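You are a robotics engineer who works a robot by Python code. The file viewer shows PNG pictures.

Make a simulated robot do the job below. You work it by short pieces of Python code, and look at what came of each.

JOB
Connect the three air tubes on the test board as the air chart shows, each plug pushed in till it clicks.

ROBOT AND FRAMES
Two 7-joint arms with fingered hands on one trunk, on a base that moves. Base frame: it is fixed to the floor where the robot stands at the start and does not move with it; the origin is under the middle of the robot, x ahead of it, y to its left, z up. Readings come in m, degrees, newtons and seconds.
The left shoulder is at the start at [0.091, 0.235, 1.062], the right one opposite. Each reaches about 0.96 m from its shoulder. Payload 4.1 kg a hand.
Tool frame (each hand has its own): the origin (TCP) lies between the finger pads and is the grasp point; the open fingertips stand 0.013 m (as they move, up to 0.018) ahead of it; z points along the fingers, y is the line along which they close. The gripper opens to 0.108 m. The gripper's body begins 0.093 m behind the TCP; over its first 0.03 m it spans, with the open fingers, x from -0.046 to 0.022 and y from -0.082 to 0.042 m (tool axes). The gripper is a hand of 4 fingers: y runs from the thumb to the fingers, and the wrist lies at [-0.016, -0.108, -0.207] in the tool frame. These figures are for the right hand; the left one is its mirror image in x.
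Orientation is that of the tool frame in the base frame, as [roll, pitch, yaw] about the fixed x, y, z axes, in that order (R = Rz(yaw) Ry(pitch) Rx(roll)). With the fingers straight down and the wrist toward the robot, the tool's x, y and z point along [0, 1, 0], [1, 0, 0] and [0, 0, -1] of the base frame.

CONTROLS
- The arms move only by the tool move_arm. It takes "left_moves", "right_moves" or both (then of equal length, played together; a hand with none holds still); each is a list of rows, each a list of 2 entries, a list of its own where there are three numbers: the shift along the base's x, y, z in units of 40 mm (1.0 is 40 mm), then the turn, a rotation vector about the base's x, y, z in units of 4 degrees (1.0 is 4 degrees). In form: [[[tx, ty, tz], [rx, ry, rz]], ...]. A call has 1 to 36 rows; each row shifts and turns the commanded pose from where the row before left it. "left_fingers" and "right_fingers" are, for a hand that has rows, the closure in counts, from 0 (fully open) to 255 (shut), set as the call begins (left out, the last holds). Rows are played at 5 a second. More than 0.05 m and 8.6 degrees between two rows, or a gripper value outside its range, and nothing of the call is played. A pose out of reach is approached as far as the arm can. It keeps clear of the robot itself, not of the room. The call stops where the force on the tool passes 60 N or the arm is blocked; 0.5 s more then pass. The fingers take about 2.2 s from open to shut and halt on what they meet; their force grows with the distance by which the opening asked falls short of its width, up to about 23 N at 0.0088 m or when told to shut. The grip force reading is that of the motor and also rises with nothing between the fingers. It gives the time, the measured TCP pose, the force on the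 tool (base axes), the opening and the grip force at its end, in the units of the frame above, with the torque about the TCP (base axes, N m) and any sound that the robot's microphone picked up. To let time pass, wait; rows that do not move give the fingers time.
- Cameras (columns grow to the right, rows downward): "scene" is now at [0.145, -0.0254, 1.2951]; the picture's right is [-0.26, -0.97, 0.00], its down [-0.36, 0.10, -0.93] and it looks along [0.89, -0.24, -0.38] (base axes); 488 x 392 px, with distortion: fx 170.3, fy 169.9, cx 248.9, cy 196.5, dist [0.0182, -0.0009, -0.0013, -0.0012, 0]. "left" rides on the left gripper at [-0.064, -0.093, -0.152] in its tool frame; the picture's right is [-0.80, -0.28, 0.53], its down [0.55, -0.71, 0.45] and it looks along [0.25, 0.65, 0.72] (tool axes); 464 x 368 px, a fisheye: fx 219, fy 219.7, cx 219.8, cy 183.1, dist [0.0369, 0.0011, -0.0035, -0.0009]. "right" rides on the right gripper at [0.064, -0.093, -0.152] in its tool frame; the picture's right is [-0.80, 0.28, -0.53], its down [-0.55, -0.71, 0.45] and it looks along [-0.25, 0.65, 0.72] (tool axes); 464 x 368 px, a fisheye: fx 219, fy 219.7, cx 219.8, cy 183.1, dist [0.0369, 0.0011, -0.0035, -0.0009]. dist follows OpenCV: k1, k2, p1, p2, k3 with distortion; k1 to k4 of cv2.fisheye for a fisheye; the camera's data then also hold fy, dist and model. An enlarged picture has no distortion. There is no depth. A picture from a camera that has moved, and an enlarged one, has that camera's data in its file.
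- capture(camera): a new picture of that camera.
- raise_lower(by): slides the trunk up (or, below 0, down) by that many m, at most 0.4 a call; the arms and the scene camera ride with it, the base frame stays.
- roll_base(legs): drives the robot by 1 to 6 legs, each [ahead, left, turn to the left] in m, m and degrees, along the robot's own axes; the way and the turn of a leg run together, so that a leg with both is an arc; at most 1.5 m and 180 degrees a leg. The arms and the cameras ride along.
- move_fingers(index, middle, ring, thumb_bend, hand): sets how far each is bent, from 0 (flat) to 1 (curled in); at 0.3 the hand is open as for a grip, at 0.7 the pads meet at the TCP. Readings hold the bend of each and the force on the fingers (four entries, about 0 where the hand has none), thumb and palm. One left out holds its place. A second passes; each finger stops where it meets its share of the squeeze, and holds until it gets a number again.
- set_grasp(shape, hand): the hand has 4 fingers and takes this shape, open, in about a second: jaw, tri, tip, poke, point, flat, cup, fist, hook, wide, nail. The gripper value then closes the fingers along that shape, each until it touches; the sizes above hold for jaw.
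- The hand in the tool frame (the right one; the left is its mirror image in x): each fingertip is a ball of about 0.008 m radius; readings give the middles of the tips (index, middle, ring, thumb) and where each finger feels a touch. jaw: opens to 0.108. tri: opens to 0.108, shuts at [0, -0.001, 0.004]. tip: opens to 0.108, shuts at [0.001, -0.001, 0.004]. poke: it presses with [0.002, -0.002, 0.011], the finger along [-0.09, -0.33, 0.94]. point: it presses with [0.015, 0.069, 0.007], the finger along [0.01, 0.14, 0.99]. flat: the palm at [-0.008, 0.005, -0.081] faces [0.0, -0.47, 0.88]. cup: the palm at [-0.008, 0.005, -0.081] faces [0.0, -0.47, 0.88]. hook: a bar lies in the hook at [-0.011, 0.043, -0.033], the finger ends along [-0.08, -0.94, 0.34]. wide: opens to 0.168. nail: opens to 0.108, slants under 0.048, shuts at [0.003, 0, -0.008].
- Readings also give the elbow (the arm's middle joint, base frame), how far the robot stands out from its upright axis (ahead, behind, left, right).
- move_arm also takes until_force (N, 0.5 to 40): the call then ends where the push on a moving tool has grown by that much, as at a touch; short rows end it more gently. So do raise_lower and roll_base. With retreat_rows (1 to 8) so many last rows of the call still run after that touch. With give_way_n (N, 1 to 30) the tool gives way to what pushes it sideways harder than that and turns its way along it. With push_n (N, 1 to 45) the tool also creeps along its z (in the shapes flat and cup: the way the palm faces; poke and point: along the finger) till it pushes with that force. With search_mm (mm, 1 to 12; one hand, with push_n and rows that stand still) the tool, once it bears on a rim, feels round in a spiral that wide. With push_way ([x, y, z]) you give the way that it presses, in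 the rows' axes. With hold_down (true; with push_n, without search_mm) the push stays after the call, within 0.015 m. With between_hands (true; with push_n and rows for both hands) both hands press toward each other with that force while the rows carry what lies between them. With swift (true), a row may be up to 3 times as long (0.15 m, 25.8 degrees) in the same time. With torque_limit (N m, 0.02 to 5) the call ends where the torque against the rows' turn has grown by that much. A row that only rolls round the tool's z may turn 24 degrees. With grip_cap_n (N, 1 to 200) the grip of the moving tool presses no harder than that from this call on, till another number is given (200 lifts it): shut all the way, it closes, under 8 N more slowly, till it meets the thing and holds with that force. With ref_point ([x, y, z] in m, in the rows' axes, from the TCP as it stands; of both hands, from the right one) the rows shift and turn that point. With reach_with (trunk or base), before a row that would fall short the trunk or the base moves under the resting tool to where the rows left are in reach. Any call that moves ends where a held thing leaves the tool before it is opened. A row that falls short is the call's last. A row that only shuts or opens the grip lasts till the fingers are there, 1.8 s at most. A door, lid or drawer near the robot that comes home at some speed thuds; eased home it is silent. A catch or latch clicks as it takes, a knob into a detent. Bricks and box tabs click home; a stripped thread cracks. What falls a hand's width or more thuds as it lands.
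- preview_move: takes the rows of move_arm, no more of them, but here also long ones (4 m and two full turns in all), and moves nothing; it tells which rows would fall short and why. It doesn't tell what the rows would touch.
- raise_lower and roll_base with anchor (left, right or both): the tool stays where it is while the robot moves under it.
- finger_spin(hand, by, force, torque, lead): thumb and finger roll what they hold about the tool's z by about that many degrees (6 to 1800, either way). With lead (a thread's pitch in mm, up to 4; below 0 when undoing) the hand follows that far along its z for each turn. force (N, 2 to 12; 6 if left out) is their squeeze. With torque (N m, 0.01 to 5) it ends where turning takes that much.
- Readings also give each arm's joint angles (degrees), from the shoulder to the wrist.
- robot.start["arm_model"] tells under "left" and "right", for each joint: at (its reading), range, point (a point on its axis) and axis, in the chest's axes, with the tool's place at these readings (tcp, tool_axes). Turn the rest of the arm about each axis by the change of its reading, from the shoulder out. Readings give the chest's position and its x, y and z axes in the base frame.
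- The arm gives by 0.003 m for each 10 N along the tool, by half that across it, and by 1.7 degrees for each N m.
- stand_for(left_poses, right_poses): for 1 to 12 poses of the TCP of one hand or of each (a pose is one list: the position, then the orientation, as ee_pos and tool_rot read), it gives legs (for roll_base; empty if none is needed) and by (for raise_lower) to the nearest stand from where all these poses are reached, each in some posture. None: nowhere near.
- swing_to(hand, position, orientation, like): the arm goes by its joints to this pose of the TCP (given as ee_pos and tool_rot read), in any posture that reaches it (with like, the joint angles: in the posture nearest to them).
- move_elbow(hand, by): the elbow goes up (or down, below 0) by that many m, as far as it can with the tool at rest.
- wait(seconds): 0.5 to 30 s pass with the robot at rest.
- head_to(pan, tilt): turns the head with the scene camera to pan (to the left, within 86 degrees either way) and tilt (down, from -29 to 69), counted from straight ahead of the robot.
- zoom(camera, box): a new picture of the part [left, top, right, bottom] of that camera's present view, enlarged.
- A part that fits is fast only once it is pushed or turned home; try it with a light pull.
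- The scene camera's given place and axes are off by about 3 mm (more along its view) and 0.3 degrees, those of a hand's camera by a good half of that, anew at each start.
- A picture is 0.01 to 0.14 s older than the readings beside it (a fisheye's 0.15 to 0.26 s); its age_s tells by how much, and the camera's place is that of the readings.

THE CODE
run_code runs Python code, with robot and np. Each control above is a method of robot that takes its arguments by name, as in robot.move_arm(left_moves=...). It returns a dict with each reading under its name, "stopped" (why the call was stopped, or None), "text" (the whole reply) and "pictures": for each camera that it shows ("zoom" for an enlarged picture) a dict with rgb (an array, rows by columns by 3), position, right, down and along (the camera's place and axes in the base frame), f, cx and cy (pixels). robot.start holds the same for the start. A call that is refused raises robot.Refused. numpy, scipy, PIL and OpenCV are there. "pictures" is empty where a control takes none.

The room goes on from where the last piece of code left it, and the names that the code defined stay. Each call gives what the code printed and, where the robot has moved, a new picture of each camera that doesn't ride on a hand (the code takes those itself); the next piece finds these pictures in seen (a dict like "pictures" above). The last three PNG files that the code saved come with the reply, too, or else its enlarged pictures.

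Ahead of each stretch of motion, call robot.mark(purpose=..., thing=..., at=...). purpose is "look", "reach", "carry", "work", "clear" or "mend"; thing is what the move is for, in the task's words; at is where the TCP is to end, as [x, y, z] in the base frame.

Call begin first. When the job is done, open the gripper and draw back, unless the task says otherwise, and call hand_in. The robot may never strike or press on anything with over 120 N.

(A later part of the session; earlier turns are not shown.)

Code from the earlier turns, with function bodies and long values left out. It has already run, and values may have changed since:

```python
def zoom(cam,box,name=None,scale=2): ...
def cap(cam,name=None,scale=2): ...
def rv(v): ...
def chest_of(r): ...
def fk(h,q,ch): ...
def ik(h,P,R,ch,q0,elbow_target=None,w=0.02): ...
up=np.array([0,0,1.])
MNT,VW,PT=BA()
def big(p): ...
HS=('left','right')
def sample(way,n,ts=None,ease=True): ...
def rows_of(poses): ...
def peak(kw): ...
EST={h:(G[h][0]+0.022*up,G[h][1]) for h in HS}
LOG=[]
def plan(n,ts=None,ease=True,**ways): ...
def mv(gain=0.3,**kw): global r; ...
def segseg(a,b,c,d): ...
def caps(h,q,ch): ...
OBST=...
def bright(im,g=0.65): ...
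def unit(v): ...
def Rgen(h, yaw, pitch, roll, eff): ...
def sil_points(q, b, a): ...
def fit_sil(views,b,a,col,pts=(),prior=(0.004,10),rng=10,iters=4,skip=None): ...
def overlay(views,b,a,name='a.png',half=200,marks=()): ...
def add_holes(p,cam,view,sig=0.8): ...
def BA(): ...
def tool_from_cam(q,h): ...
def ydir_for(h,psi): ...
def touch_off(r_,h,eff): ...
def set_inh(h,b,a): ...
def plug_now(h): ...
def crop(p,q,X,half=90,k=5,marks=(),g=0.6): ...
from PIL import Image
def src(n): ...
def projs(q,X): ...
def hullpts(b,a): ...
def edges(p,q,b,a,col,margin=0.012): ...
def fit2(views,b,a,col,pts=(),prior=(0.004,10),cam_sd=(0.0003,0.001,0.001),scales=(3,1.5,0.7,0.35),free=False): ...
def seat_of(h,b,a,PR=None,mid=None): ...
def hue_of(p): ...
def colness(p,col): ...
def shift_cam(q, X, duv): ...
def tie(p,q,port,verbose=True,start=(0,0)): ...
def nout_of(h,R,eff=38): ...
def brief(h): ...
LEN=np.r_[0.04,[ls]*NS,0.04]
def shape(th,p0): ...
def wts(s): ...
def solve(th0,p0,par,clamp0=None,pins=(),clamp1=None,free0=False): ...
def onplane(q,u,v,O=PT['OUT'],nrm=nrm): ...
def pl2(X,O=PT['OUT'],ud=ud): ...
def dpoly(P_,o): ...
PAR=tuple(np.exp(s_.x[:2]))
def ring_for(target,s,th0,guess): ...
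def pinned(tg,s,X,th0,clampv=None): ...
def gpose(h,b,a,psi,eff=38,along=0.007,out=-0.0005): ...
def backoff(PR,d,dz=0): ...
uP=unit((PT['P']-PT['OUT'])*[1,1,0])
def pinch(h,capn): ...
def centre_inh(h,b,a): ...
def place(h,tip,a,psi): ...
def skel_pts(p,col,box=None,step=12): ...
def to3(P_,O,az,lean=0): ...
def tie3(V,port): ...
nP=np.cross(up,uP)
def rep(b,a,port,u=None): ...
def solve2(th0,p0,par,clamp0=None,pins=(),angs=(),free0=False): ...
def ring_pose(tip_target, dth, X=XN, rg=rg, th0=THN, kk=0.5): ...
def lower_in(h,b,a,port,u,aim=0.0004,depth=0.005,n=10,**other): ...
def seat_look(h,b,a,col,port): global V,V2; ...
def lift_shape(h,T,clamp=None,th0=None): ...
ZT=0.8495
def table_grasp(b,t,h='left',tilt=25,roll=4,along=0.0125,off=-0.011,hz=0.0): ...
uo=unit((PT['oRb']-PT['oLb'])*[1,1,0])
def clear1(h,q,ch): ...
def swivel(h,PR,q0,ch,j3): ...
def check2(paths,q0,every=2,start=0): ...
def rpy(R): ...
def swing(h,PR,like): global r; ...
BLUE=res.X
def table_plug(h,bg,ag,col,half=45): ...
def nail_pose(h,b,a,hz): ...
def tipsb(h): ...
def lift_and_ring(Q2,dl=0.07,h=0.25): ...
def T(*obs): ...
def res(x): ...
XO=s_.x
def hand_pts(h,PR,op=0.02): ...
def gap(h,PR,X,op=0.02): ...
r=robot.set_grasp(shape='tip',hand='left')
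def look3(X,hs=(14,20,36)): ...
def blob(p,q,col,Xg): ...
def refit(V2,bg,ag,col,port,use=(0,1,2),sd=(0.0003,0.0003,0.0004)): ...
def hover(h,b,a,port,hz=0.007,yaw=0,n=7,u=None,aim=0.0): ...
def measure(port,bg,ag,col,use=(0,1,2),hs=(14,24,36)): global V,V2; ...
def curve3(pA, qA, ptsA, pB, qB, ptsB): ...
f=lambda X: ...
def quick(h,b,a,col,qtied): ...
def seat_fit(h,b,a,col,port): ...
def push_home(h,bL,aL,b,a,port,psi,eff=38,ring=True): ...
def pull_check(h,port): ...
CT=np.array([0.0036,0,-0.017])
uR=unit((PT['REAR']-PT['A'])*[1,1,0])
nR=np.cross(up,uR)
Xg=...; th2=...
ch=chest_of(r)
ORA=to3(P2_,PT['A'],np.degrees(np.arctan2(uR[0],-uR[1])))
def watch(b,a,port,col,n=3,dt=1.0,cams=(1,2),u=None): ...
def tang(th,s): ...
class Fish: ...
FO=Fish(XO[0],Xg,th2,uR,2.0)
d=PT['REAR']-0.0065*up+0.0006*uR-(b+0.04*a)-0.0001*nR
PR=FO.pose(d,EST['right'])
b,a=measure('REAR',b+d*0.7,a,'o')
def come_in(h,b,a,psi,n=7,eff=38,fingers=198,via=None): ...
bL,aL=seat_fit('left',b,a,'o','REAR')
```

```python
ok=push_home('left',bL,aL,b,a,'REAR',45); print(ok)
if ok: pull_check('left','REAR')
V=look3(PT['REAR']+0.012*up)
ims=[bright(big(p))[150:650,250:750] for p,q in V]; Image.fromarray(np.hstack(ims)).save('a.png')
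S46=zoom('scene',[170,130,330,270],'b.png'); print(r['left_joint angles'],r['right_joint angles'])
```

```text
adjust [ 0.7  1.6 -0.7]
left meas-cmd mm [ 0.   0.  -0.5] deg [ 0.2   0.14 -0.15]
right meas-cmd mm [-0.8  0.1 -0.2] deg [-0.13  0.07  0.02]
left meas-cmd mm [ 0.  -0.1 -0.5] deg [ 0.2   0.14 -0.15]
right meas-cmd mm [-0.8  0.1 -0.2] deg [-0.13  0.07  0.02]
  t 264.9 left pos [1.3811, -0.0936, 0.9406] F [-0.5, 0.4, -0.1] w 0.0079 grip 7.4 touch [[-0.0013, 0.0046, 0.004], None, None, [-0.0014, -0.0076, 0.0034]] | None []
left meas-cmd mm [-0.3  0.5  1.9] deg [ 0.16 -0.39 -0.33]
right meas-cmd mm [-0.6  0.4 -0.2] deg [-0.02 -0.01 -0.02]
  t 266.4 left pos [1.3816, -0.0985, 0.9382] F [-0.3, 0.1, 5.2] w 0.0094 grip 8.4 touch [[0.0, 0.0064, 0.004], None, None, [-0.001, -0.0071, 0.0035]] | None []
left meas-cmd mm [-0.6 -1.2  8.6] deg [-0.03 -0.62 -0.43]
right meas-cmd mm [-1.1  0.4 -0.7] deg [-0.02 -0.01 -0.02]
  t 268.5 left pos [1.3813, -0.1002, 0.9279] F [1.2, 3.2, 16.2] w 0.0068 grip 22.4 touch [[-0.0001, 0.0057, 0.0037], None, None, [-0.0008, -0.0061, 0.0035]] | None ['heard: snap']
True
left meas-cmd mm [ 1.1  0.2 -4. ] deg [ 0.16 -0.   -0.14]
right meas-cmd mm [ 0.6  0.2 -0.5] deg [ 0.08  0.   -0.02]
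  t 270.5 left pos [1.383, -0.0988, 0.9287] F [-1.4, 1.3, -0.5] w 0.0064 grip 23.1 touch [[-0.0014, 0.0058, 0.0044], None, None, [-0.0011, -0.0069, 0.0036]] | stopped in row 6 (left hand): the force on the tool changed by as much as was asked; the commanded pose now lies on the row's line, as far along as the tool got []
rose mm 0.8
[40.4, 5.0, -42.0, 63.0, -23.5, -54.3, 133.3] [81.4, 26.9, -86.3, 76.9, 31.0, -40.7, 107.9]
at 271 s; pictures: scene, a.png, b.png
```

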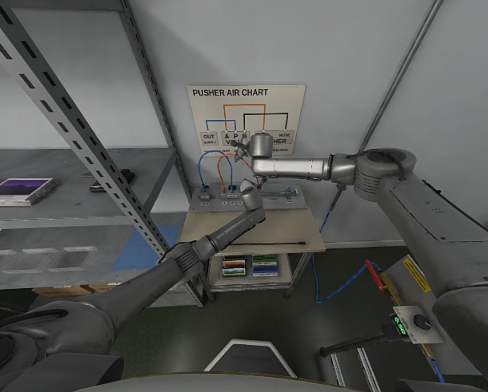

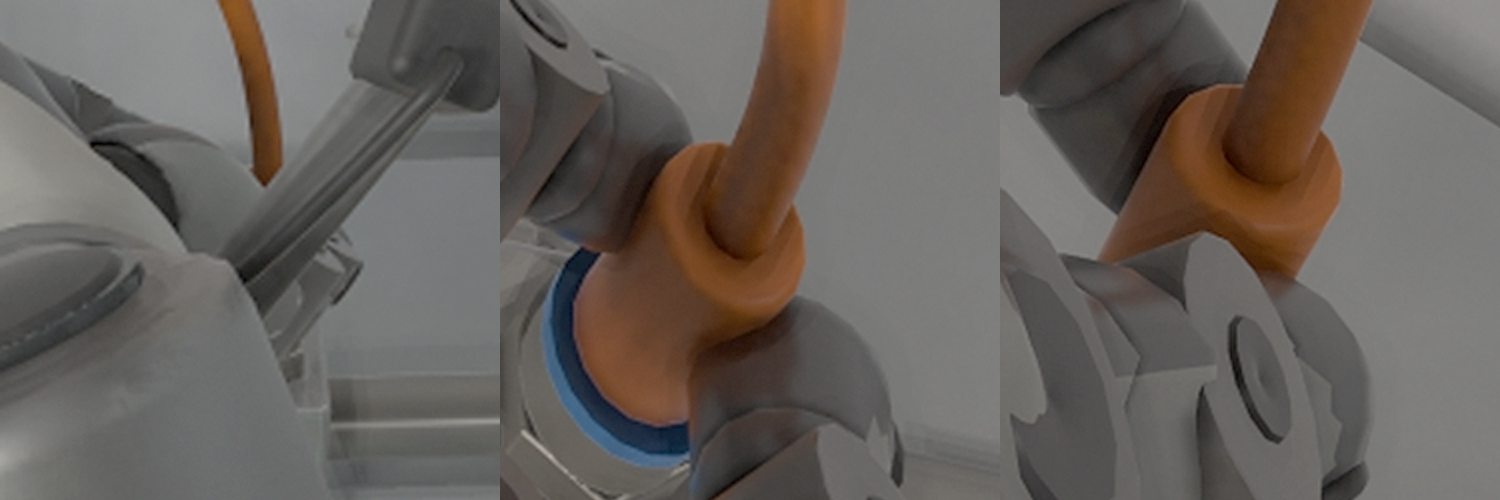

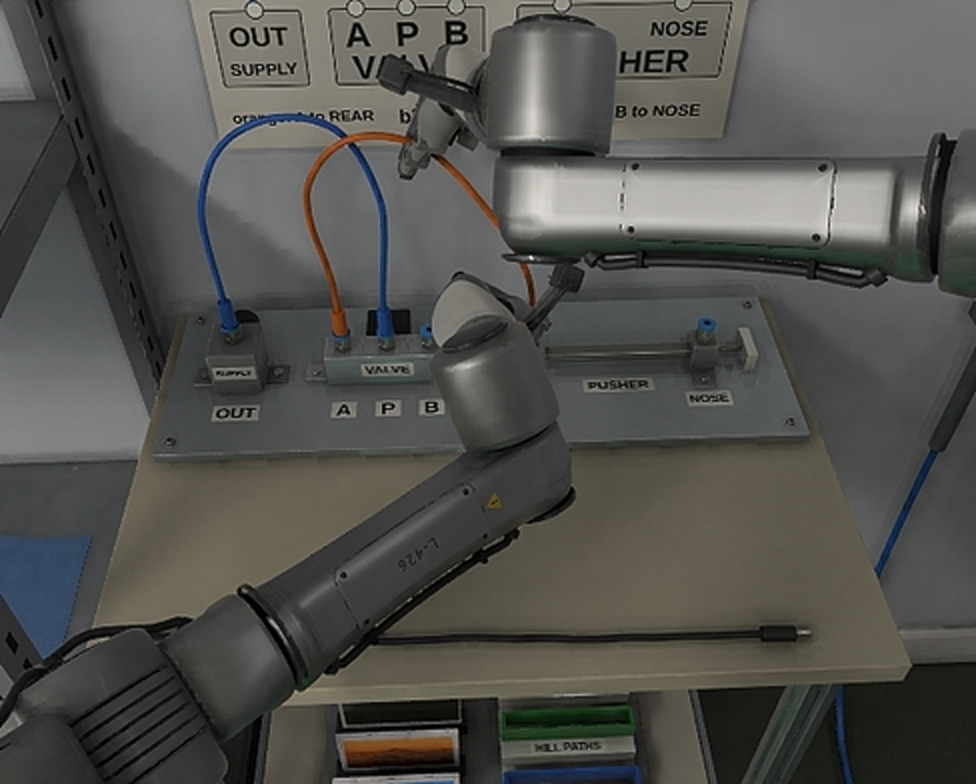

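```python
uk=unit((PT['kRb']-PT['kLb'])*[1,1,0]); ak=unit((PT['kLt']-PT['kLb'])*[1,1,0]); nk=np.cross(up,uk)
ch0=chest_of(r)
def seqs(back):
    global ch
    ch=(ch0[0]-np.array([back,0,0]),ch0[1])
    GK=nail_pose('left',PT['kLb'],ak,0); SK=nail_pose('left',PT['kLb'],ak,0.02)
    Rg=rv(nk*np.radians(20))@Rgen('right',4,0,10,0); Pg=PT['kLb']+0.24*uk; Pg[2]=ZT+0.02
    qL=swivel('left',SK,np.array([21,14,-17,97,0,-80,34.]),ch,-14)
    qR=np.array([58,35,-93,88,-4,-43,125.])
    for p_ in sample([(np.array([1.257-back,-0.096,0.875]),Rg),(Pg,Rg)],4): qR=ik('right',p_[0],p_[1],ch,qR)[0]
    L1=(GK[0]+0.25*up+0.07*uk,rv(uk*np.radians(33))@GK[1]); Lm=(GK[0]+0.125*up+0.018*uk,sample([GK,L1],2)[1][1])
    L2=(GK[0]+0.04*up+0.04*uk,rv(uk*np.radians(15))@GK[1]); Q2=(Pg+0.17*up,rv(nk*np.radians(12))@Rgen('right',4,0,15,0))
    pl=sample([SK,GK],2)+sample([GK,Lm,L1],4)[1:]+sample([L1,L2],4)[1:]; pr=[(Pg,Rg)]*7+sample([(Pg,Rg),Q2],4)[1:]
    print('back',back,'elbows',fk('left',qL,ch)[2][3].round(3),fk('right',qR,ch)[2][3].round(3)); check2({'left':pl,'right':pr},{'left':qL,'right':qR},2)
for bk in (0,0.1,0.18,0.26): seqs(bk)
ch=ch0
aB=unit(-up-0.2*uR); GB=gpose('left',PT['B']-0.036*aB,aB,85,along=0.009); GBv=gpose('left',PT['B']+0.025*up,-up,85,along=0.009)
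aN=unit(-up+0.2*uR)
for nm,PR in (('B',GB),('Bv',GBv),('N25',gpose('left',PT['NOSE']-0.036*aN,aN,25)),('N25v',gpose('left',PT['NOSE']+0.025*up,-up,25)),('N40v',gpose('left',PT['NOSE']+0.025*up,-up,40))):
    q=np.array(r['left_joint angles'],float)
    for p_ in sample([EST['left'],PR],6): o=ik('left',p_[0],p_[1],ch,q); q=o[0]
    print(nm,q.round(),'err',round(o[1],4),o[3][3].round(3),'%.3f %s-%s'%clear1('left',q,ch),robot.preview_move(left_moves=rows_of(sample([EST['left'],PR],6)))['text'].split('\n')[0])
```

```text
back 0 elbows [0.654 0.243 0.939] [ 0.948 -0.483  1.125]
2 arms 0.097 wrist-cam | L 0.007 fing-edge | R 0.010 fing-edge [ -2.  17. -15. 120.   0. -80.  26.] [  54.   34. -100.  113.   -7.  -69.  126.]
4 arms 0.115 wrist-cam | L 0.047 hand-post | R 0.010 fing-edge [ -2.  15. -17. 137.  -8. -81.  26.] [  54.   34. -100.  113.   -7.  -69.  126.]
6 arms 0.089 wrist-wrist | L 0.109 hand-post | R 0.010 fing-edge [  4.  -9. -17. 142. -27. -79.   7.] [  54.   34. -100.  113.   -7.  -69.  126.]
8 arms 0.050 wrist-cam | L 0.085 hand-post | R 0.070 upper-plate [ -4.   6. -19. 137. -19. -75.  21.] [ 61.  36. -97. 124.   1. -81. 122.]
10 arms 0.114 wrist-cam | L 0.028 fing-edge | R 0.123 upper-pole [ -7.  12. -20. 125. -14. -68.  29.] [ 69.  36. -92. 133.  10. -92. 119.]
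back 0.1 elbows [0.647 0.247 0.957] [ 0.871 -0.466  1.152]
2 arms 0.098 wrist-cam | L 0.007 fing-edge | R 0.010 fing-edge [ 11.  18. -15. 105.   4. -77.  27.] [ 59.  33. -97.  99.   0. -55. 124.]
4 arms 0.116 wrist-cam | L 0.047 hand-post | R 0.010 fing-edge [ 11.  17. -15. 121.  -4. -78.  29.] [ 59.  33. -97.  99.   0. -55. 124.]
6 arms 0.117 wrist-wrist | L 0.101 hand-post | R 0.010 fing-edge [ 17.  13. -20. 131. -17. -80.  31.] [ 59.  33. -97.  99.   0. -55. 124.]
8 arms 0.059 wrist-cam | L 0.085 hand-post | R 0.065 upper-pole [ 10.  14. -19. 123. -14. -73.  32.] [ 67.  36. -96. 110.   8. -66. 120.]
10 arms 0.119 wrist-cam | L 0.028 fing-edge | R 0.113 upper-pole [  7.  14. -19. 111. -10. -66.  32.] [ 76.  38. -93. 118.  16. -75. 117.]
back 0.18 elbows [0.636 0.239 0.984] [ 0.808 -0.438  1.165]
2 arms 0.098 wrist-cam | L 0.007 fing-edge | R 0.010 fing-edge [ 22.  18. -15.  89.   7. -72.  27.] [ 63.  30. -96.  84.   6. -43. 121.]
4 arms 0.116 wrist-cam | L 0.047 hand-post | R 0.010 fing-edge [ 20.  18. -14. 107.  -1. -73.  29.] [ 63.  30. -96.  84.   6. -43. 121.]
6 arms 0.122 cam-wrist | L 0.101 hand-post | R 0.010 fing-edge [ 24.  14. -17. 117. -13. -74.  32.] [ 63.  30. -96.  84.   6. -43. 121.]
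8 arms 0.059 cam-cam | L 0.085 hand-post | R 0.076 upper-pole [ 19.  14. -17. 109. -10. -68.  33.] [ 71.  34. -96.  96.  13. -54. 118.]
10 arms 0.120 wrist-cam | L 0.028 fing-edge | R 0.122 upper-pole [ 17.  14. -17.  97.  -7. -63.  33.] [ 80.  37. -95. 104.  21. -62. 114.]
back 0.26 elbows [0.625 0.22  1.024] [ 0.742 -0.391  1.173]
2 arms 0.096 wrist-cam | L 0.007 fing-edge | R 0.010 fing-edge [ 34.  17. -15.  70.  10. -64.  25.] [ 66.  23. -97.  65.  15. -30. 116.]
4 arms 0.116 wrist-cam | L 0.047 hand-post | R 0.010 fing-edge [ 30.  17. -13.  91.   1. -67.  29.] [ 66.  23. -97.  65.  15. -30. 116.]
6 arms 0.129 cam-wrist | L 0.101 hand-post | R 0.010 fing-edge [ 33.  14. -15. 101. -11. -66.  33.] [ 66.  23. -97.  65.  15. -30. 116.]
8 arms 0.059 cam-cam | L 0.085 hand-post | R 0.083 fing-edge [ 29.  14. -15.  93.  -8. -62.  33.] [ 75.  29. -98.  78.  20. -41. 114.]
10 arms 0.119 wrist-cam | L 0.028 fing-edge | R 0.157 upper-pole [ 28.  13. -16.  81.  -4. -56.  32.] [ 83.  32. -99.  87.  27. -49. 111.]
B [ 49.  -5. -40.  39. -38. -85. 156.] err 0.0 [0.927 0.042 1.069] 0.096 wrist-edge every row is in reach
Bv [ 46.  -3. -35.  47. -35. -82. 157.] err 0.0 [0.917 0.06  1.052] 0.106 wrist-edge every row is in reach
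N25 [ 53.  -6. -44.  34. -23. -22. 141.] err 0.0 [0.935 0.029 1.085] 0.099 wrist-edge every row is in reach
N25v [ 57.  -8. -48.  31. -16. -30. 132.] err 0.0 [0.942 0.008 1.104] 0.109 wrist-edge every row is in reach
N40v [ 61. -15. -50.  19. -25. -40. 151.] err 0.0 [ 0.932 -0.041  1.126] 0.094 wrist-edge every row is in reach
at 271 s; pictures: scene
```

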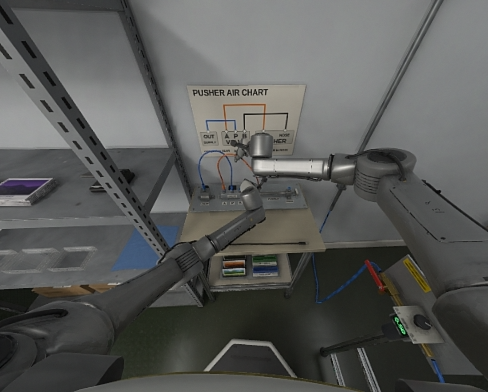

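```python
def clear1(h,q,ch):
    C=caps(h,q,ch); return min((segseg(a[1],a[2],o[0],o[1])-a[3]-o[2],a[0],k) for a in C for k,o in OBST.items() if not (k=='edge' and a[0] in('fing','hand')))
def seqs(back,roll,dx,j3=-14,pit=20):
    global ch
    ch=(ch0[0]-np.array([back,0,0]),ch0[1])
    GK=nail_pose('left',PT['kLb'],ak,0); SK=nail_pose('left',PT['kLb'],ak,0.02)
    Rg=rv(nk*np.radians(pit))@Rgen('right',4,0,10,0); Pg=PT['kLb']+0.243*uk; Pg[2]=ZT+0.02
    qL=swivel('left',SK,np.array([21,14,-17,97,0,-80,34.]),ch,j3)
    qR=np.array(r['right_joint angles'],float)
    for p_ in sample([(EST['right'][0]-np.array([back,0,0]),EST['right'][1]),(Pg,Rg)],8): qR=ik('right',p_[0],p_[1],ch,qR)[0]
    L1=(GK[0]+0.245*up+0.07*uk+dx*nk,rv(uk*np.radians(roll))@GK[1]); Lm=(GK[0]+0.125*up+0.018*uk+0.25*dx*nk,sample([GK,L1],2)[1][1])
    L2=(GK[0]+0.05*up+0.04*uk,GK[1]); Q2=(Pg+0.16*up+0.02*nk,rv(nk*np.radians(14))@Rgen('right',4,0,15,0))
    pl=sample([SK,GK],2)+sample([GK,Lm,L1],4)[1:]+sample([L1,L2],4)[1:]; pr=[(Pg,Rg)]*7+sample([(Pg,Rg),Q2],4)[1:]
    print('back',back,'roll',roll,'dx',dx,'elbows',fk('left',qL,ch)[2][3].round(3),fk('right',qR,ch)[2][3].round(3)); check2({'left':pl,'right':pr},{'left':qL,'right':qR},2)
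    return pl
for a_ in ((0,0,0.01,-20),(0,10,0.02,-20),(0,10,0.02,-35),(0.08,15,0.01,-18)): pl=seqs(*a_)
ch=ch0
pl=seqs(0,10,0.02,-20); print(robot.preview_move(left_moves=rows_of([EST['left'],(EST['left'][0]+[-0.08,0,0.04],EST['left'][1])]+pl))['text'])
```

```text
back 0 roll 0 dx 0.01 elbows [0.658 0.286 0.954] [ 0.942 -0.488  1.12 ]
2 arms 0.106 wrist-cam | L 0.024 wrist-post | R 0.023 upper-plate [ -1.  24. -20. 121.   2. -78.  34.] [ 52.  35. -98. 113.  -7. -69. 125.]
4 arms 0.134 wrist-wrist | L 0.038 wrist-post | R 0.023 upper-plate [  10.   24.  -18.  134.    8. -102.   35.] [ 52.  35. -98. 113.  -7. -69. 125.]
6 arms 0.144 cam-wrist | L 0.068 fore-post | R 0.023 upper-plate [  35.   45.  -32.  142.   33. -113.   68.] [ 52.  35. -98. 113.  -7. -69. 125.]
8 arms 0.080 cam-cam | L 0.075 wrist-post | R 0.060 upper-plate [ 22.  46. -39. 138.  19. -99.  66.] [ 59.  36. -96. 122.   0. -79. 121.]
10 arms 0.115 cam-cam | L 0.063 wrist-post | R 0.109 upper-plate [ 13.  46. -44. 129.   8. -83.  65.] [ 67.  37. -91. 129.   9. -87. 118.]
back 0 roll 10 dx 0.02 elbows [0.658 0.286 0.954] [ 0.942 -0.488  1.12 ]
2 arms 0.106 wrist-cam | L 0.024 wrist-post | R 0.023 upper-plate [ -1.  24. -20. 121.   2. -78.  34.] [ 52.  35. -98. 113.  -7. -69. 125.]
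4 arms 0.130 wrist-cam | L 0.047 wrist-post | R 0.023 upper-plate [  7.  24. -19. 135.   4. -96.  35.] [ 52.  35. -98. 113.  -7. -69. 125.]
6 arms 0.132 cam-wrist | L 0.092 wrist-post | R 0.023 upper-plate [  26.   30.  -26.  142.    9. -113.   49.] [ 52.  35. -98. 113.  -7. -69. 125.]
8 arms 0.075 cam-cam | L 0.077 wrist-post | R 0.060 upper-plate [  14.   31.  -29.  137.    6. -100.   48.] [ 59.  36. -96. 122.   0. -79. 121.]
10 arms 0.099 wrist-cam | L 0.059 wrist-post | R 0.109 upper-plate [  6.  32. -31. 127.   4. -88.  48.] [ 67.  37. -91. 129.   9. -87. 118.]
back 0 roll 10 dx 0.02 elbows [0.688 0.386 1.019] [ 0.942 -0.488  1.12 ]
2 arms 0.130 cam-cam | L 0.026 wrist-post | R 0.023 upper-plate [  4.  42. -35. 122.   6. -74.  55.] [ 52.  35. -98. 113.  -7. -69. 125.]
4 arms 0.139 cam-cam | L 0.047 hand-post | R 0.023 upper-plate [ 11.  44. -32. 137.  10. -90.  57.] [ 52.  35. -98. 113.  -7. -69. 125.]
6 arms 0.132 cam-wrist | L 0.092 wrist-post | R 0.023 upper-plate [  26.   30.  -26.  142.    9. -113.   49.] [ 52.  35. -98. 113.  -7. -69. 125.]
8 arms 0.075 cam-cam | L 0.077 wrist-post | R 0.060 upper-plate [  14.   31.  -29.  137.    6. -100.   48.] [ 59.  36. -96. 122.   0. -79. 121.]
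10 arms 0.099 wrist-cam | L 0.059 wrist-post | R 0.109 upper-plate [  6.  32. -31. 127.   4. -88.  48.] [ 67.  37. -91. 129.   9. -87. 118.]
back 0.08 roll 15 dx 0.01 elbows [0.65 0.27 0.96] [ 0.878 -0.476  1.136]
2 arms 0.104 wrist-cam | L 0.024 wrist-post | R 0.023 upper-pole [  9.  21. -18. 109.   5. -77.  31.] [ 56.  34. -94. 102.  -2. -58. 122.]
4 arms 0.127 wrist-cam | L 0.047 hand-post | R 0.023 upper-pole [ 14.  22. -17. 123.   4. -90.  33.] [ 56.  34. -94. 102.  -2. -58. 122.]
6 arms 0.129 wrist-wrist | L 0.099 hand-post | R 0.023 upper-pole [  27.   19.  -20.  130.   -0. -103.   35.] [ 56.  34. -94. 102.  -2. -58. 122.]
8 arms 0.065 wrist-cam | L 0.082 wrist-post | R 0.052 upper-pole [ 19.  20. -20. 124.   1. -95.  35.] [ 63.  36. -93. 111.   6. -67. 118.]
10 arms 0.079 wrist-cam | L 0.058 wrist-post | R 0.093 upper-pole [ 13.  20. -20. 114.   4. -87.  34.] [ 71.  38. -90. 117.  13. -74. 115.]
back 0 roll 10 dx 0.02 elbows [0.658 0.286 0.954] [ 0.942 -0.488  1.12 ]
2 arms 0.106 wrist-cam | L 0.024 wrist-post | R 0.023 upper-plate [ -1.  24. -20. 121.   2. -78.  34.] [ 52.  35. -98. 113.  -7. -69. 125.]
4 arms 0.130 wrist-cam | L 0.047 wrist-post | R 0.023 upper-plate [  7.  24. -19. 135.   4. -96.  35.] [ 52.  35. -98. 113.  -7. -69. 125.]
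6 arms 0.132 cam-wrist | L 0.092 wrist-post | R 0.023 upper-plate [  26.   30.  -26.  142.    9. -113.   49.] [ 52.  35. -98. 113.  -7. -69. 125.]
8 arms 0.075 cam-cam | L 0.077 wrist-post | R 0.060 upper-plate [  14.   31.  -29.  137.    6. -100.   48.] [ 59.  36. -96. 122.   0. -79. 121.]
10 arms 0.099 wrist-cam | L 0.059 wrist-post | R 0.109 upper-plate [  6.  32. -31. 127.   4. -88.  48.] [ 67.  37. -91. 129.   9. -87. 118.]
every row is in reach
left fingertips at the last pose, as now bent (base frame): [[1.079, 0.145, 0.897], [1.065, 0.154, 0.964], [1.062, 0.172, 0.972], [1.057, 0.144, 0.898]]
at 271 s; pictures: scene
```

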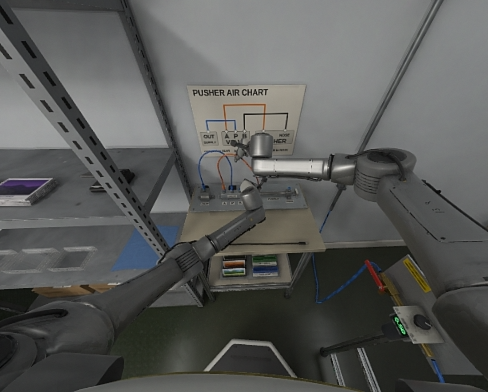

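```python
S4=cap('scene','s.png',2); pl=cap('left','l.png',2); pr=cap('right','r.png',2)
import inspect
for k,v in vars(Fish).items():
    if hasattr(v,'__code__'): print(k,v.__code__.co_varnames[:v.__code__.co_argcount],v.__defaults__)
import linecache
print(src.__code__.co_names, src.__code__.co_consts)
```

```text
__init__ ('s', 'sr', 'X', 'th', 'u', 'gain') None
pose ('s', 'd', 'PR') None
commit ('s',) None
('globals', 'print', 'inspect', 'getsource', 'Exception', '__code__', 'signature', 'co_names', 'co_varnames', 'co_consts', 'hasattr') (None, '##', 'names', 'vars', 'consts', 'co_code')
at 271 s; pictures: s.png, l.png, r.png
```

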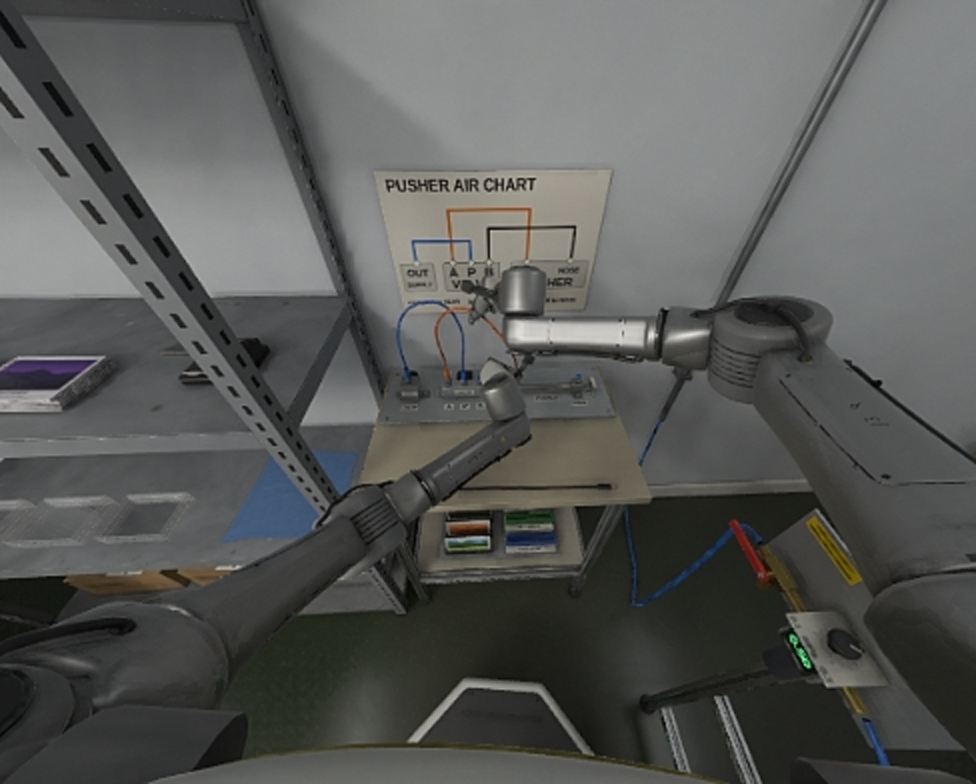

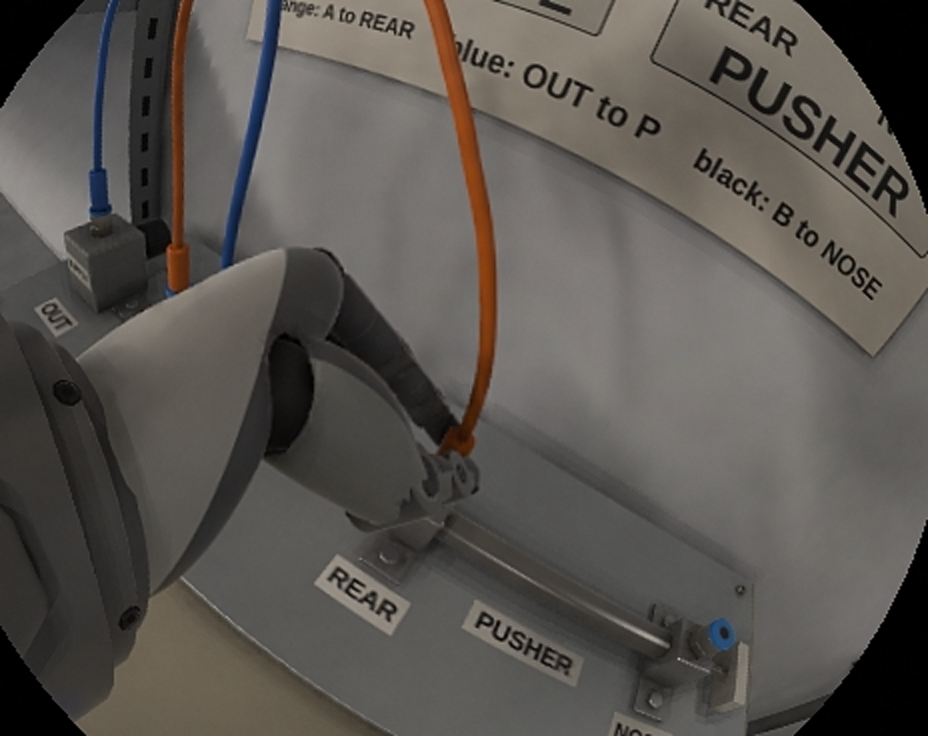

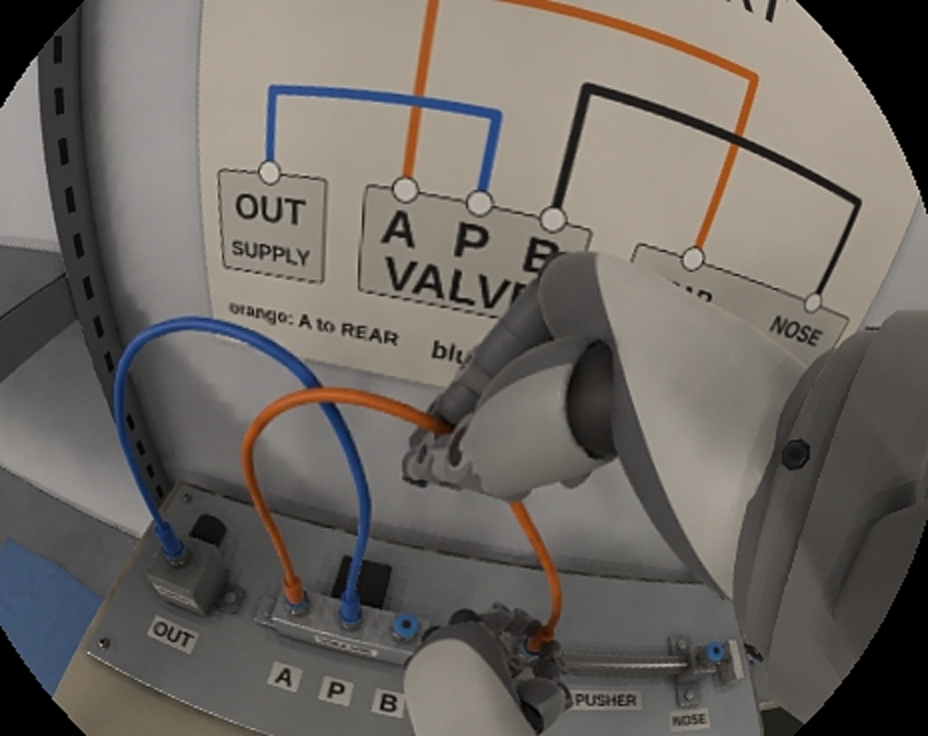

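```python
for i,e in enumerate(LOG):
    if e['t']>150:
        print(i,e['t'],e['robot x, y, heading'][:2],'L',np.round(e['left_ee_pos'],3).tolist(),np.round(e['left_tool_rot']).tolist(),e['left_gripper_width'],e['left_shape'],'R',np.round(e['right_ee_pos'],3).tolist(),np.round(e['right_tool_rot']).tolist(),e['right_gripper_width'],(e['stopped'] or '')[:30],[l for l in e['text'].split('\n') if 'heard' in l])
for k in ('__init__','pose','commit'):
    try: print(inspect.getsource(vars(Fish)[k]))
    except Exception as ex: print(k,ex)
print(kLb,kLt,kRb,kRt,uk,ak,nk,uP,nP,uR,nR,uo)
```

```text
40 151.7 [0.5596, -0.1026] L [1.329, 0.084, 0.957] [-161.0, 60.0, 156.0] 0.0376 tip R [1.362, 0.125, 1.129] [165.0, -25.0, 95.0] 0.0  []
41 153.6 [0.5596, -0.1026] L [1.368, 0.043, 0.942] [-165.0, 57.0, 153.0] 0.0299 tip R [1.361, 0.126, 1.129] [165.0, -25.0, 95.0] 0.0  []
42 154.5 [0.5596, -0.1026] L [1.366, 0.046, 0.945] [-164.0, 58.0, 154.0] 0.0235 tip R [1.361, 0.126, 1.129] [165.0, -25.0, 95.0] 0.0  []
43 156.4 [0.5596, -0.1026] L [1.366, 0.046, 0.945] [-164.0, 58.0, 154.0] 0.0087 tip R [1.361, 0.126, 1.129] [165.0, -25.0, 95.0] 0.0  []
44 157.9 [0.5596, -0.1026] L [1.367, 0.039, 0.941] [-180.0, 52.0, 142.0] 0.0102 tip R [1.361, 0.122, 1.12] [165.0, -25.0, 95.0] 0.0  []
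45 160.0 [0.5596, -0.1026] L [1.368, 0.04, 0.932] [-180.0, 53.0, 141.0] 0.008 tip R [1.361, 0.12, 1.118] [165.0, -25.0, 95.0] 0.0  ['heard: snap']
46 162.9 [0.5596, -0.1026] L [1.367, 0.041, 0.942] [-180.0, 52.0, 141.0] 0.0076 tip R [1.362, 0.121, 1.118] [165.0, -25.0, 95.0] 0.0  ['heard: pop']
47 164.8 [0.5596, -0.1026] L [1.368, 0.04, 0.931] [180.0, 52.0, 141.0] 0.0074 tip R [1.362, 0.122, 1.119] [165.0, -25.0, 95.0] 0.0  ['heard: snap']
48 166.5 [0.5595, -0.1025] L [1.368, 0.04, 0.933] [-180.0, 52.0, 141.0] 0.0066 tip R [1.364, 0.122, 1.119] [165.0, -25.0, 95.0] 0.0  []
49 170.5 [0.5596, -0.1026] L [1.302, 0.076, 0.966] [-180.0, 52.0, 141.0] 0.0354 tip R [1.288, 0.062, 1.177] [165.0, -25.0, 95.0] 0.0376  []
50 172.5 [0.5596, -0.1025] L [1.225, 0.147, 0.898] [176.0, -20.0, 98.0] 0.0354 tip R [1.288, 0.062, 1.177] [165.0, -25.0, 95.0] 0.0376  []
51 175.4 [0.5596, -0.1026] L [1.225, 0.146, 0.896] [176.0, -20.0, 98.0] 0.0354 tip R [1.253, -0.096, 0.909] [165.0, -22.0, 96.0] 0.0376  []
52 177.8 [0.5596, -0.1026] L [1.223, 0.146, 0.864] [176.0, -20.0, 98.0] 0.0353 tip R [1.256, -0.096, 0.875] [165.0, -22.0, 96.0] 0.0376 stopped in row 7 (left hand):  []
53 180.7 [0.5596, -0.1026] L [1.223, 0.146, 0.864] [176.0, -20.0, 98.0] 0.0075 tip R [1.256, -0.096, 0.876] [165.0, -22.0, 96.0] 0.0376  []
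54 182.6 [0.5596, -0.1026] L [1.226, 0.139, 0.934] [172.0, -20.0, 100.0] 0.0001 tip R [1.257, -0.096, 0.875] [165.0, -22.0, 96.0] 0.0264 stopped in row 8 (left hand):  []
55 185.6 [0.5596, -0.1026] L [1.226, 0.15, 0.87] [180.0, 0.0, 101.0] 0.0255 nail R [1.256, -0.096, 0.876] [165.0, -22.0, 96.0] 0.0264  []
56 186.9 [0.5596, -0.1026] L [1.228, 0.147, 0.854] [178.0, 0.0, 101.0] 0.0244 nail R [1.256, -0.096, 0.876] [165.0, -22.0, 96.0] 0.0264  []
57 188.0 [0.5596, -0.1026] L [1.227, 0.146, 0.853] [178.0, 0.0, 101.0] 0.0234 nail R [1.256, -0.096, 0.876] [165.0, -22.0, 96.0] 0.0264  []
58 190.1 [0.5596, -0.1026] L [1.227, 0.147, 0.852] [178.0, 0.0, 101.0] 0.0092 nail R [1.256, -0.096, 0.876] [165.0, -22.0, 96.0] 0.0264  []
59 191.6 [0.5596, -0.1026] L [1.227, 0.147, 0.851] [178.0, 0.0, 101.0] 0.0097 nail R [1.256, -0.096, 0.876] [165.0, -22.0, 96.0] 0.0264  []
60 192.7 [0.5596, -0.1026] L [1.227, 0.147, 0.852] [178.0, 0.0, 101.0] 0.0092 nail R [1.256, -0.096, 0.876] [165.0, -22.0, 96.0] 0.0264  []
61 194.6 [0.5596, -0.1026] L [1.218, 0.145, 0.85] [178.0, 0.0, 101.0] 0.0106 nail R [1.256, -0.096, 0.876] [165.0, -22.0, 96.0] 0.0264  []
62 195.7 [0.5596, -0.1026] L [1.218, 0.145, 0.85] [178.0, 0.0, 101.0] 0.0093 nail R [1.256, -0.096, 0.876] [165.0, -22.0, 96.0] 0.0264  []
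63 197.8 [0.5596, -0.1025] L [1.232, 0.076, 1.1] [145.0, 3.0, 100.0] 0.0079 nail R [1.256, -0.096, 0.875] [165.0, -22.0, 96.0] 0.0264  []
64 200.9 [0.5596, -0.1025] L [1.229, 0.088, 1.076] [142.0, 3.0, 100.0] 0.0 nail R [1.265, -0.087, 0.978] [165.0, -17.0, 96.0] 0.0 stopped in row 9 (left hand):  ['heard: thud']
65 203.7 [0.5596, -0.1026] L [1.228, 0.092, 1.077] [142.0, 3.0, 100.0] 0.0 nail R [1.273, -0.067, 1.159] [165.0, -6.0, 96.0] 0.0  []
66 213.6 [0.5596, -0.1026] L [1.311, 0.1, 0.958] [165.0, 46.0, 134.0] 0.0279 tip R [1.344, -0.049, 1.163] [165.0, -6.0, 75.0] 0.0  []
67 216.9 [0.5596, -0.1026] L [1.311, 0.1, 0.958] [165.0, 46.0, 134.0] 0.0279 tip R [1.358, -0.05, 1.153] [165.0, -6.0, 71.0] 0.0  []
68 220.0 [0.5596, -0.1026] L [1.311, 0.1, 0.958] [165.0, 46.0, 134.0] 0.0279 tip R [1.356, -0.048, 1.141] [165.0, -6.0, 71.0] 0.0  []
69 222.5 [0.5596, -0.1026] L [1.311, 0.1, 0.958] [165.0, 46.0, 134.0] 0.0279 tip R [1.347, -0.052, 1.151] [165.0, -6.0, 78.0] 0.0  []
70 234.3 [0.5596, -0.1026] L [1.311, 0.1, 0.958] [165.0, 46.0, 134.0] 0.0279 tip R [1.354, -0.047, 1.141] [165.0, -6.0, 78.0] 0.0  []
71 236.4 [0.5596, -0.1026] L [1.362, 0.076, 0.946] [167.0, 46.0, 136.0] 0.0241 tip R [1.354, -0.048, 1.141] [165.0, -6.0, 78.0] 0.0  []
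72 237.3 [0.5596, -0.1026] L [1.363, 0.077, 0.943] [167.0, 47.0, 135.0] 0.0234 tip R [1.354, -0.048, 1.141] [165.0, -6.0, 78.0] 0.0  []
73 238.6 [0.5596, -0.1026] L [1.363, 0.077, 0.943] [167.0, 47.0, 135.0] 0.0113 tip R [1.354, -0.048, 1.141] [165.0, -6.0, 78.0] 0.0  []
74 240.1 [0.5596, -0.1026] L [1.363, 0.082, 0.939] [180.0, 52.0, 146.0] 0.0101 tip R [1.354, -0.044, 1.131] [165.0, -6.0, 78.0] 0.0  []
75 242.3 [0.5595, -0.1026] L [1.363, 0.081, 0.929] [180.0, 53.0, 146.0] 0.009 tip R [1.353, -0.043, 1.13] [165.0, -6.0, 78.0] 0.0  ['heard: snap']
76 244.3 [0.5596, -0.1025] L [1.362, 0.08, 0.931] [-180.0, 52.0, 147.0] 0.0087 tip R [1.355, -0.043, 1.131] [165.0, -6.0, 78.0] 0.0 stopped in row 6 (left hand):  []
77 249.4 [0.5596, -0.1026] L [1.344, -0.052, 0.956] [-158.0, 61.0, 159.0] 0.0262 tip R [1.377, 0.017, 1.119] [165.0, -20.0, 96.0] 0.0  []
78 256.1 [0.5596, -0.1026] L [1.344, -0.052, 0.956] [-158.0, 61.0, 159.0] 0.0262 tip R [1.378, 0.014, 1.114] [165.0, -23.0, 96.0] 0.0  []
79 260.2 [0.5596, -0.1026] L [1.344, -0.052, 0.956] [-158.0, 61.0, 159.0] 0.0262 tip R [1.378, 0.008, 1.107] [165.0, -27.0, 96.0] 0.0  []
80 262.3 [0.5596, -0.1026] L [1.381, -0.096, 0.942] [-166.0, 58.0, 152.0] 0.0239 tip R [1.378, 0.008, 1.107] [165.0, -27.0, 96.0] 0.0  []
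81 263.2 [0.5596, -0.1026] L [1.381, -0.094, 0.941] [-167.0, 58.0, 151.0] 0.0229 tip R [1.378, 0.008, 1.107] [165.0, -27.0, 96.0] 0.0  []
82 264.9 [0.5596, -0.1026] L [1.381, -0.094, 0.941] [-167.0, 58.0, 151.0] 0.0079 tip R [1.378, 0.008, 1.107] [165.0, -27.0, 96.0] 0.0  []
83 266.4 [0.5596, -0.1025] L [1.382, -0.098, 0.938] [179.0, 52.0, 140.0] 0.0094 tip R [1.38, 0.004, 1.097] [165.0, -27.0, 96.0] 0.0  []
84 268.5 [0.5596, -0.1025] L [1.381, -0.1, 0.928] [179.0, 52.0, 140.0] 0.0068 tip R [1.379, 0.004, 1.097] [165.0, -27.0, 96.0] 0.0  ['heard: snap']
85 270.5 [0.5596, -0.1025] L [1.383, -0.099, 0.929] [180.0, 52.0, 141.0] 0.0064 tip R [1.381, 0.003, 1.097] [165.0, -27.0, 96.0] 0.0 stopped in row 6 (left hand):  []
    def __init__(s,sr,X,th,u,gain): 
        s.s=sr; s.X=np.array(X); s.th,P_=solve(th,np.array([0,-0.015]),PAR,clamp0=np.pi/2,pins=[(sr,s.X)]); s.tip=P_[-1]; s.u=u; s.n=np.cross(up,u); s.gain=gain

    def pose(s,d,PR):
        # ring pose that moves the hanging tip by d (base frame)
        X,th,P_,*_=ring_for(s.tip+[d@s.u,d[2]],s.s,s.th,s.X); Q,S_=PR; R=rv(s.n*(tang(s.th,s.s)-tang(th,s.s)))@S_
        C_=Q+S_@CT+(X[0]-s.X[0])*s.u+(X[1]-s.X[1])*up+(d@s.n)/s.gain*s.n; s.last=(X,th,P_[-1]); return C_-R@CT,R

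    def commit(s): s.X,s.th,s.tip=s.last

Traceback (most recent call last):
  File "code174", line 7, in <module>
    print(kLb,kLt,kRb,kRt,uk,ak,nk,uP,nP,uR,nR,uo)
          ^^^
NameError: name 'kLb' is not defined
at 271 s; pictures: none, as the robot has not moved
```

```python
ch=chest_of(r); q0={h:np.array(r[h+'_joint angles']) for h in HS}
PL,RL=EST['left']; PRr,RR=EST['right']; print(PL,PRr)
nin=nout_of('left',RL); print('nin',nin)
Lrel=[(PL-0.024*nin+0.002*up,RL),(PL-0.05*nin-0.035*nP+0.035*up,RL)]
zr=RR[:,2]; print('zr',zr)
Rrel=[(PRr-0.062*zr,RR),(PRr-0.066*zr-0.06*nP,RR)]
kwrel=plan(11,ts=[0,0.5,1],left=Lrel,right=Rrel); print(peak(kwrel))
paths={'left':sample([EST['left']]+Lrel,11,[0,0.5,1]),'right':sample([EST['right']]+Rrel,11,[0,0.5,1])}
q1=check2(paths,q0,3)
print('gap ring-orange/blue',[ (gap('right',p,ORA,0.024),gap('right',p,BLUE,0.024)) for p in paths['right'][::2]])
print('gap left-orange/blue',[ (gap('left',p,ORA,0.024),gap('left',p,BLUE,0.024)) for p in paths['left'][::2]])
for back in (0.10,0.14):
    ch=(chest_of(r)[0]-[back,0,0],chest_of(r)[1]); sh=np.array([back,0,0])
    L0=(Lrel[-1][0]-sh,RL); R0=(Rrel[-1][0]-sh,RR)
    Ln=nail_pose('left',PT['kLb'],ak,0.02)
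    Rs=Rgen('right',4,20,10,0); Rw=(np.r_[(PT['kLb']+0.25*uk)[:2],0.872],Rs)
    print('back',back,rpy(Rs),rpy(Ln[1]),Ln[0],Rw[0])
    paths={'left':sample([L0,Ln],14),'right':sample([R0,Rw],14)}
    q2=check2(paths,q1,2)
ch=chest_of(r)
```

```text
[ 1.383  -0.0988  0.9287] [1.3801 0.0031 1.0973]
nin [ 0.7756 -0.6312 -0.0017]
zr [ 0.2141  0.4666 -0.8582]
{'left_moves': (np.float64(15.4), np.float64(0.0)), 'right_moves': (np.float64(15.0), np.float64(0.0))}
3 arms 0.083 cam-hand | L 0.067 upper-post | R 0.197 upper-pole [ 45.  13. -56.  65. -15. -57. 144.] [ 83.  30. -86.  80.  34. -41. 106.]
6 arms 0.098 cam-hand | L 0.060 upper-post | R 0.194 upper-pole [ 43.  15. -56.  71. -15. -60. 143.] [ 85.  34. -85.  86.  35. -44. 107.]
9 arms 0.079 cam-hand | L 0.055 upper-post | R 0.184 upper-pole [ 40.  18. -55.  83. -15. -67. 141.] [ 84.  38. -85.  96.  32. -49. 111.]
11 arms 0.069 cam-hand | L 0.055 upper-post | R 0.181 upper-pole [ 38.  19. -55.  88. -15. -70. 140.] [ 83.  39. -85.  99.  30. -51. 113.]
gap ring-orange/blue [((0.013, 9), (0.029, 1)), ((0.016, 1), (0.041, 1)), ((0.015, 1), (0.065, 1)), ((0.025, 0), (0.081, 0)), ((0.029, 0), (0.087, 0)), ((0.044, 0), (0.096, 0))]
gap left-orange/blue [((0.017, 0), (0.044, 10)), ((0.018, 1), (0.042, 10)), ((0.019, 1), (0.041, 6)), ((0.024, 0), (0.04, 4)), ((0.036, 0), (0.046, 4)), ((0.052, 0), (0.06, 4))]
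back 0.1 [170.0, -19.99999999999999, 94.0] [180.0, 0.0, 95.30585966381062] [1.0676 0.1844 0.8695] [ 1.0858 -0.0794  0.872 ]
2 arms 0.056 cam-hand | L 0.123 wrist-edge | R 0.150 upper-pole [ 38.  23. -56.  91. -12. -70. 135.] [ 81.  39. -85. 101.  28. -52. 114.]
4 arms 0.043 cam-hand | L 0.132 wrist-edge | R 0.128 upper-pole [ 37.  30. -58.  97.  -6. -69. 127.] [ 78.  39. -86. 102.  23. -53. 115.]
6 arms 0.053 cam-hand | L 0.122 fore-post | R 0.100 upper-pole [ 37.  39. -60. 103.   1. -68. 118.] [ 73.  38. -88. 104.  17. -54. 117.]
8 arms 0.068 cam-cam | L 0.100 wrist-post | R 0.068 upper-pole [ 37.  48. -64. 107.   8. -65. 107.] [ 68.  37. -91. 104.  11. -55. 119.]
10 arms 0.093 cam-cam | L 0.064 wrist-post | R 0.042 upper-pole [ 39.  54. -68. 110.  14. -62.  97.] [ 63.  36. -93. 102.   6. -55. 120.]
12 arms 0.120 cam-cam | L 0.042 wrist-post | R 0.026 upper-pole [ 39.  59. -71. 111.  17. -61.  90.] [ 59.  35. -94. 101.   2. -55. 121.]
14 arms 0.136 cam-cam | L 0.029 hand-post | R 0.019 upper-pole [ 40.  61. -73. 111.  18. -60.  85.] [ 57.  35. -95.  99.  -0. -55. 122.]
back 0.14 [170.0, -19.99999999999999, 94.0] [180.0, 0.0, 95.30585966381062] [1.0676 0.1844 0.8695] [ 1.0858 -0.0794  0.872 ]
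2 arms 0.056 cam-hand | L 0.143 wrist-edge | R 0.141 upper-pole [ 38.  23. -56.  91. -12. -70. 135.] [ 81.  39. -85. 100.  28. -51. 113.]
4 arms 0.043 cam-hand | L 0.149 wrist-edge | R 0.119 upper-pole [ 38.  30. -58.  96.  -6. -68. 127.] [ 78.  38. -86. 101.  24. -52. 115.]
6 arms 0.053 cam-hand | L 0.146 fore-post | R 0.090 upper-pole [ 38.  38. -60. 100.   2. -66. 117.] [ 73.  38. -88. 101.  19. -52. 116.]
8 arms 0.068 cam-cam | L 0.103 wrist-post | R 0.061 upper-pole [ 40.  46. -64. 103.  10. -63. 106.] [ 68.  36. -90.  99.  13. -52. 117.]
10 arms 0.093 cam-cam | L 0.067 wrist-post | R 0.039 upper-pole [ 41.  53. -68. 104.  16. -60.  95.] [ 64.  35. -92.  97.   8. -51. 118.]
12 arms 0.120 cam-cam | L 0.043 wrist-post | R 0.027 upper-pole [ 43.  56. -72. 104.  20. -58.  87.] [ 61.  34. -93.  94.   5. -50. 119.]
14 arms 0.136 cam-cam | L 0.029 hand-post | R 0.023 upper-pole [ 44.  58. -74. 104.  22. -57.  83.] [ 59.  33. -94.  93.   3. -49. 120.]
at 271 s; pictures: none, as the robot has not moved
```

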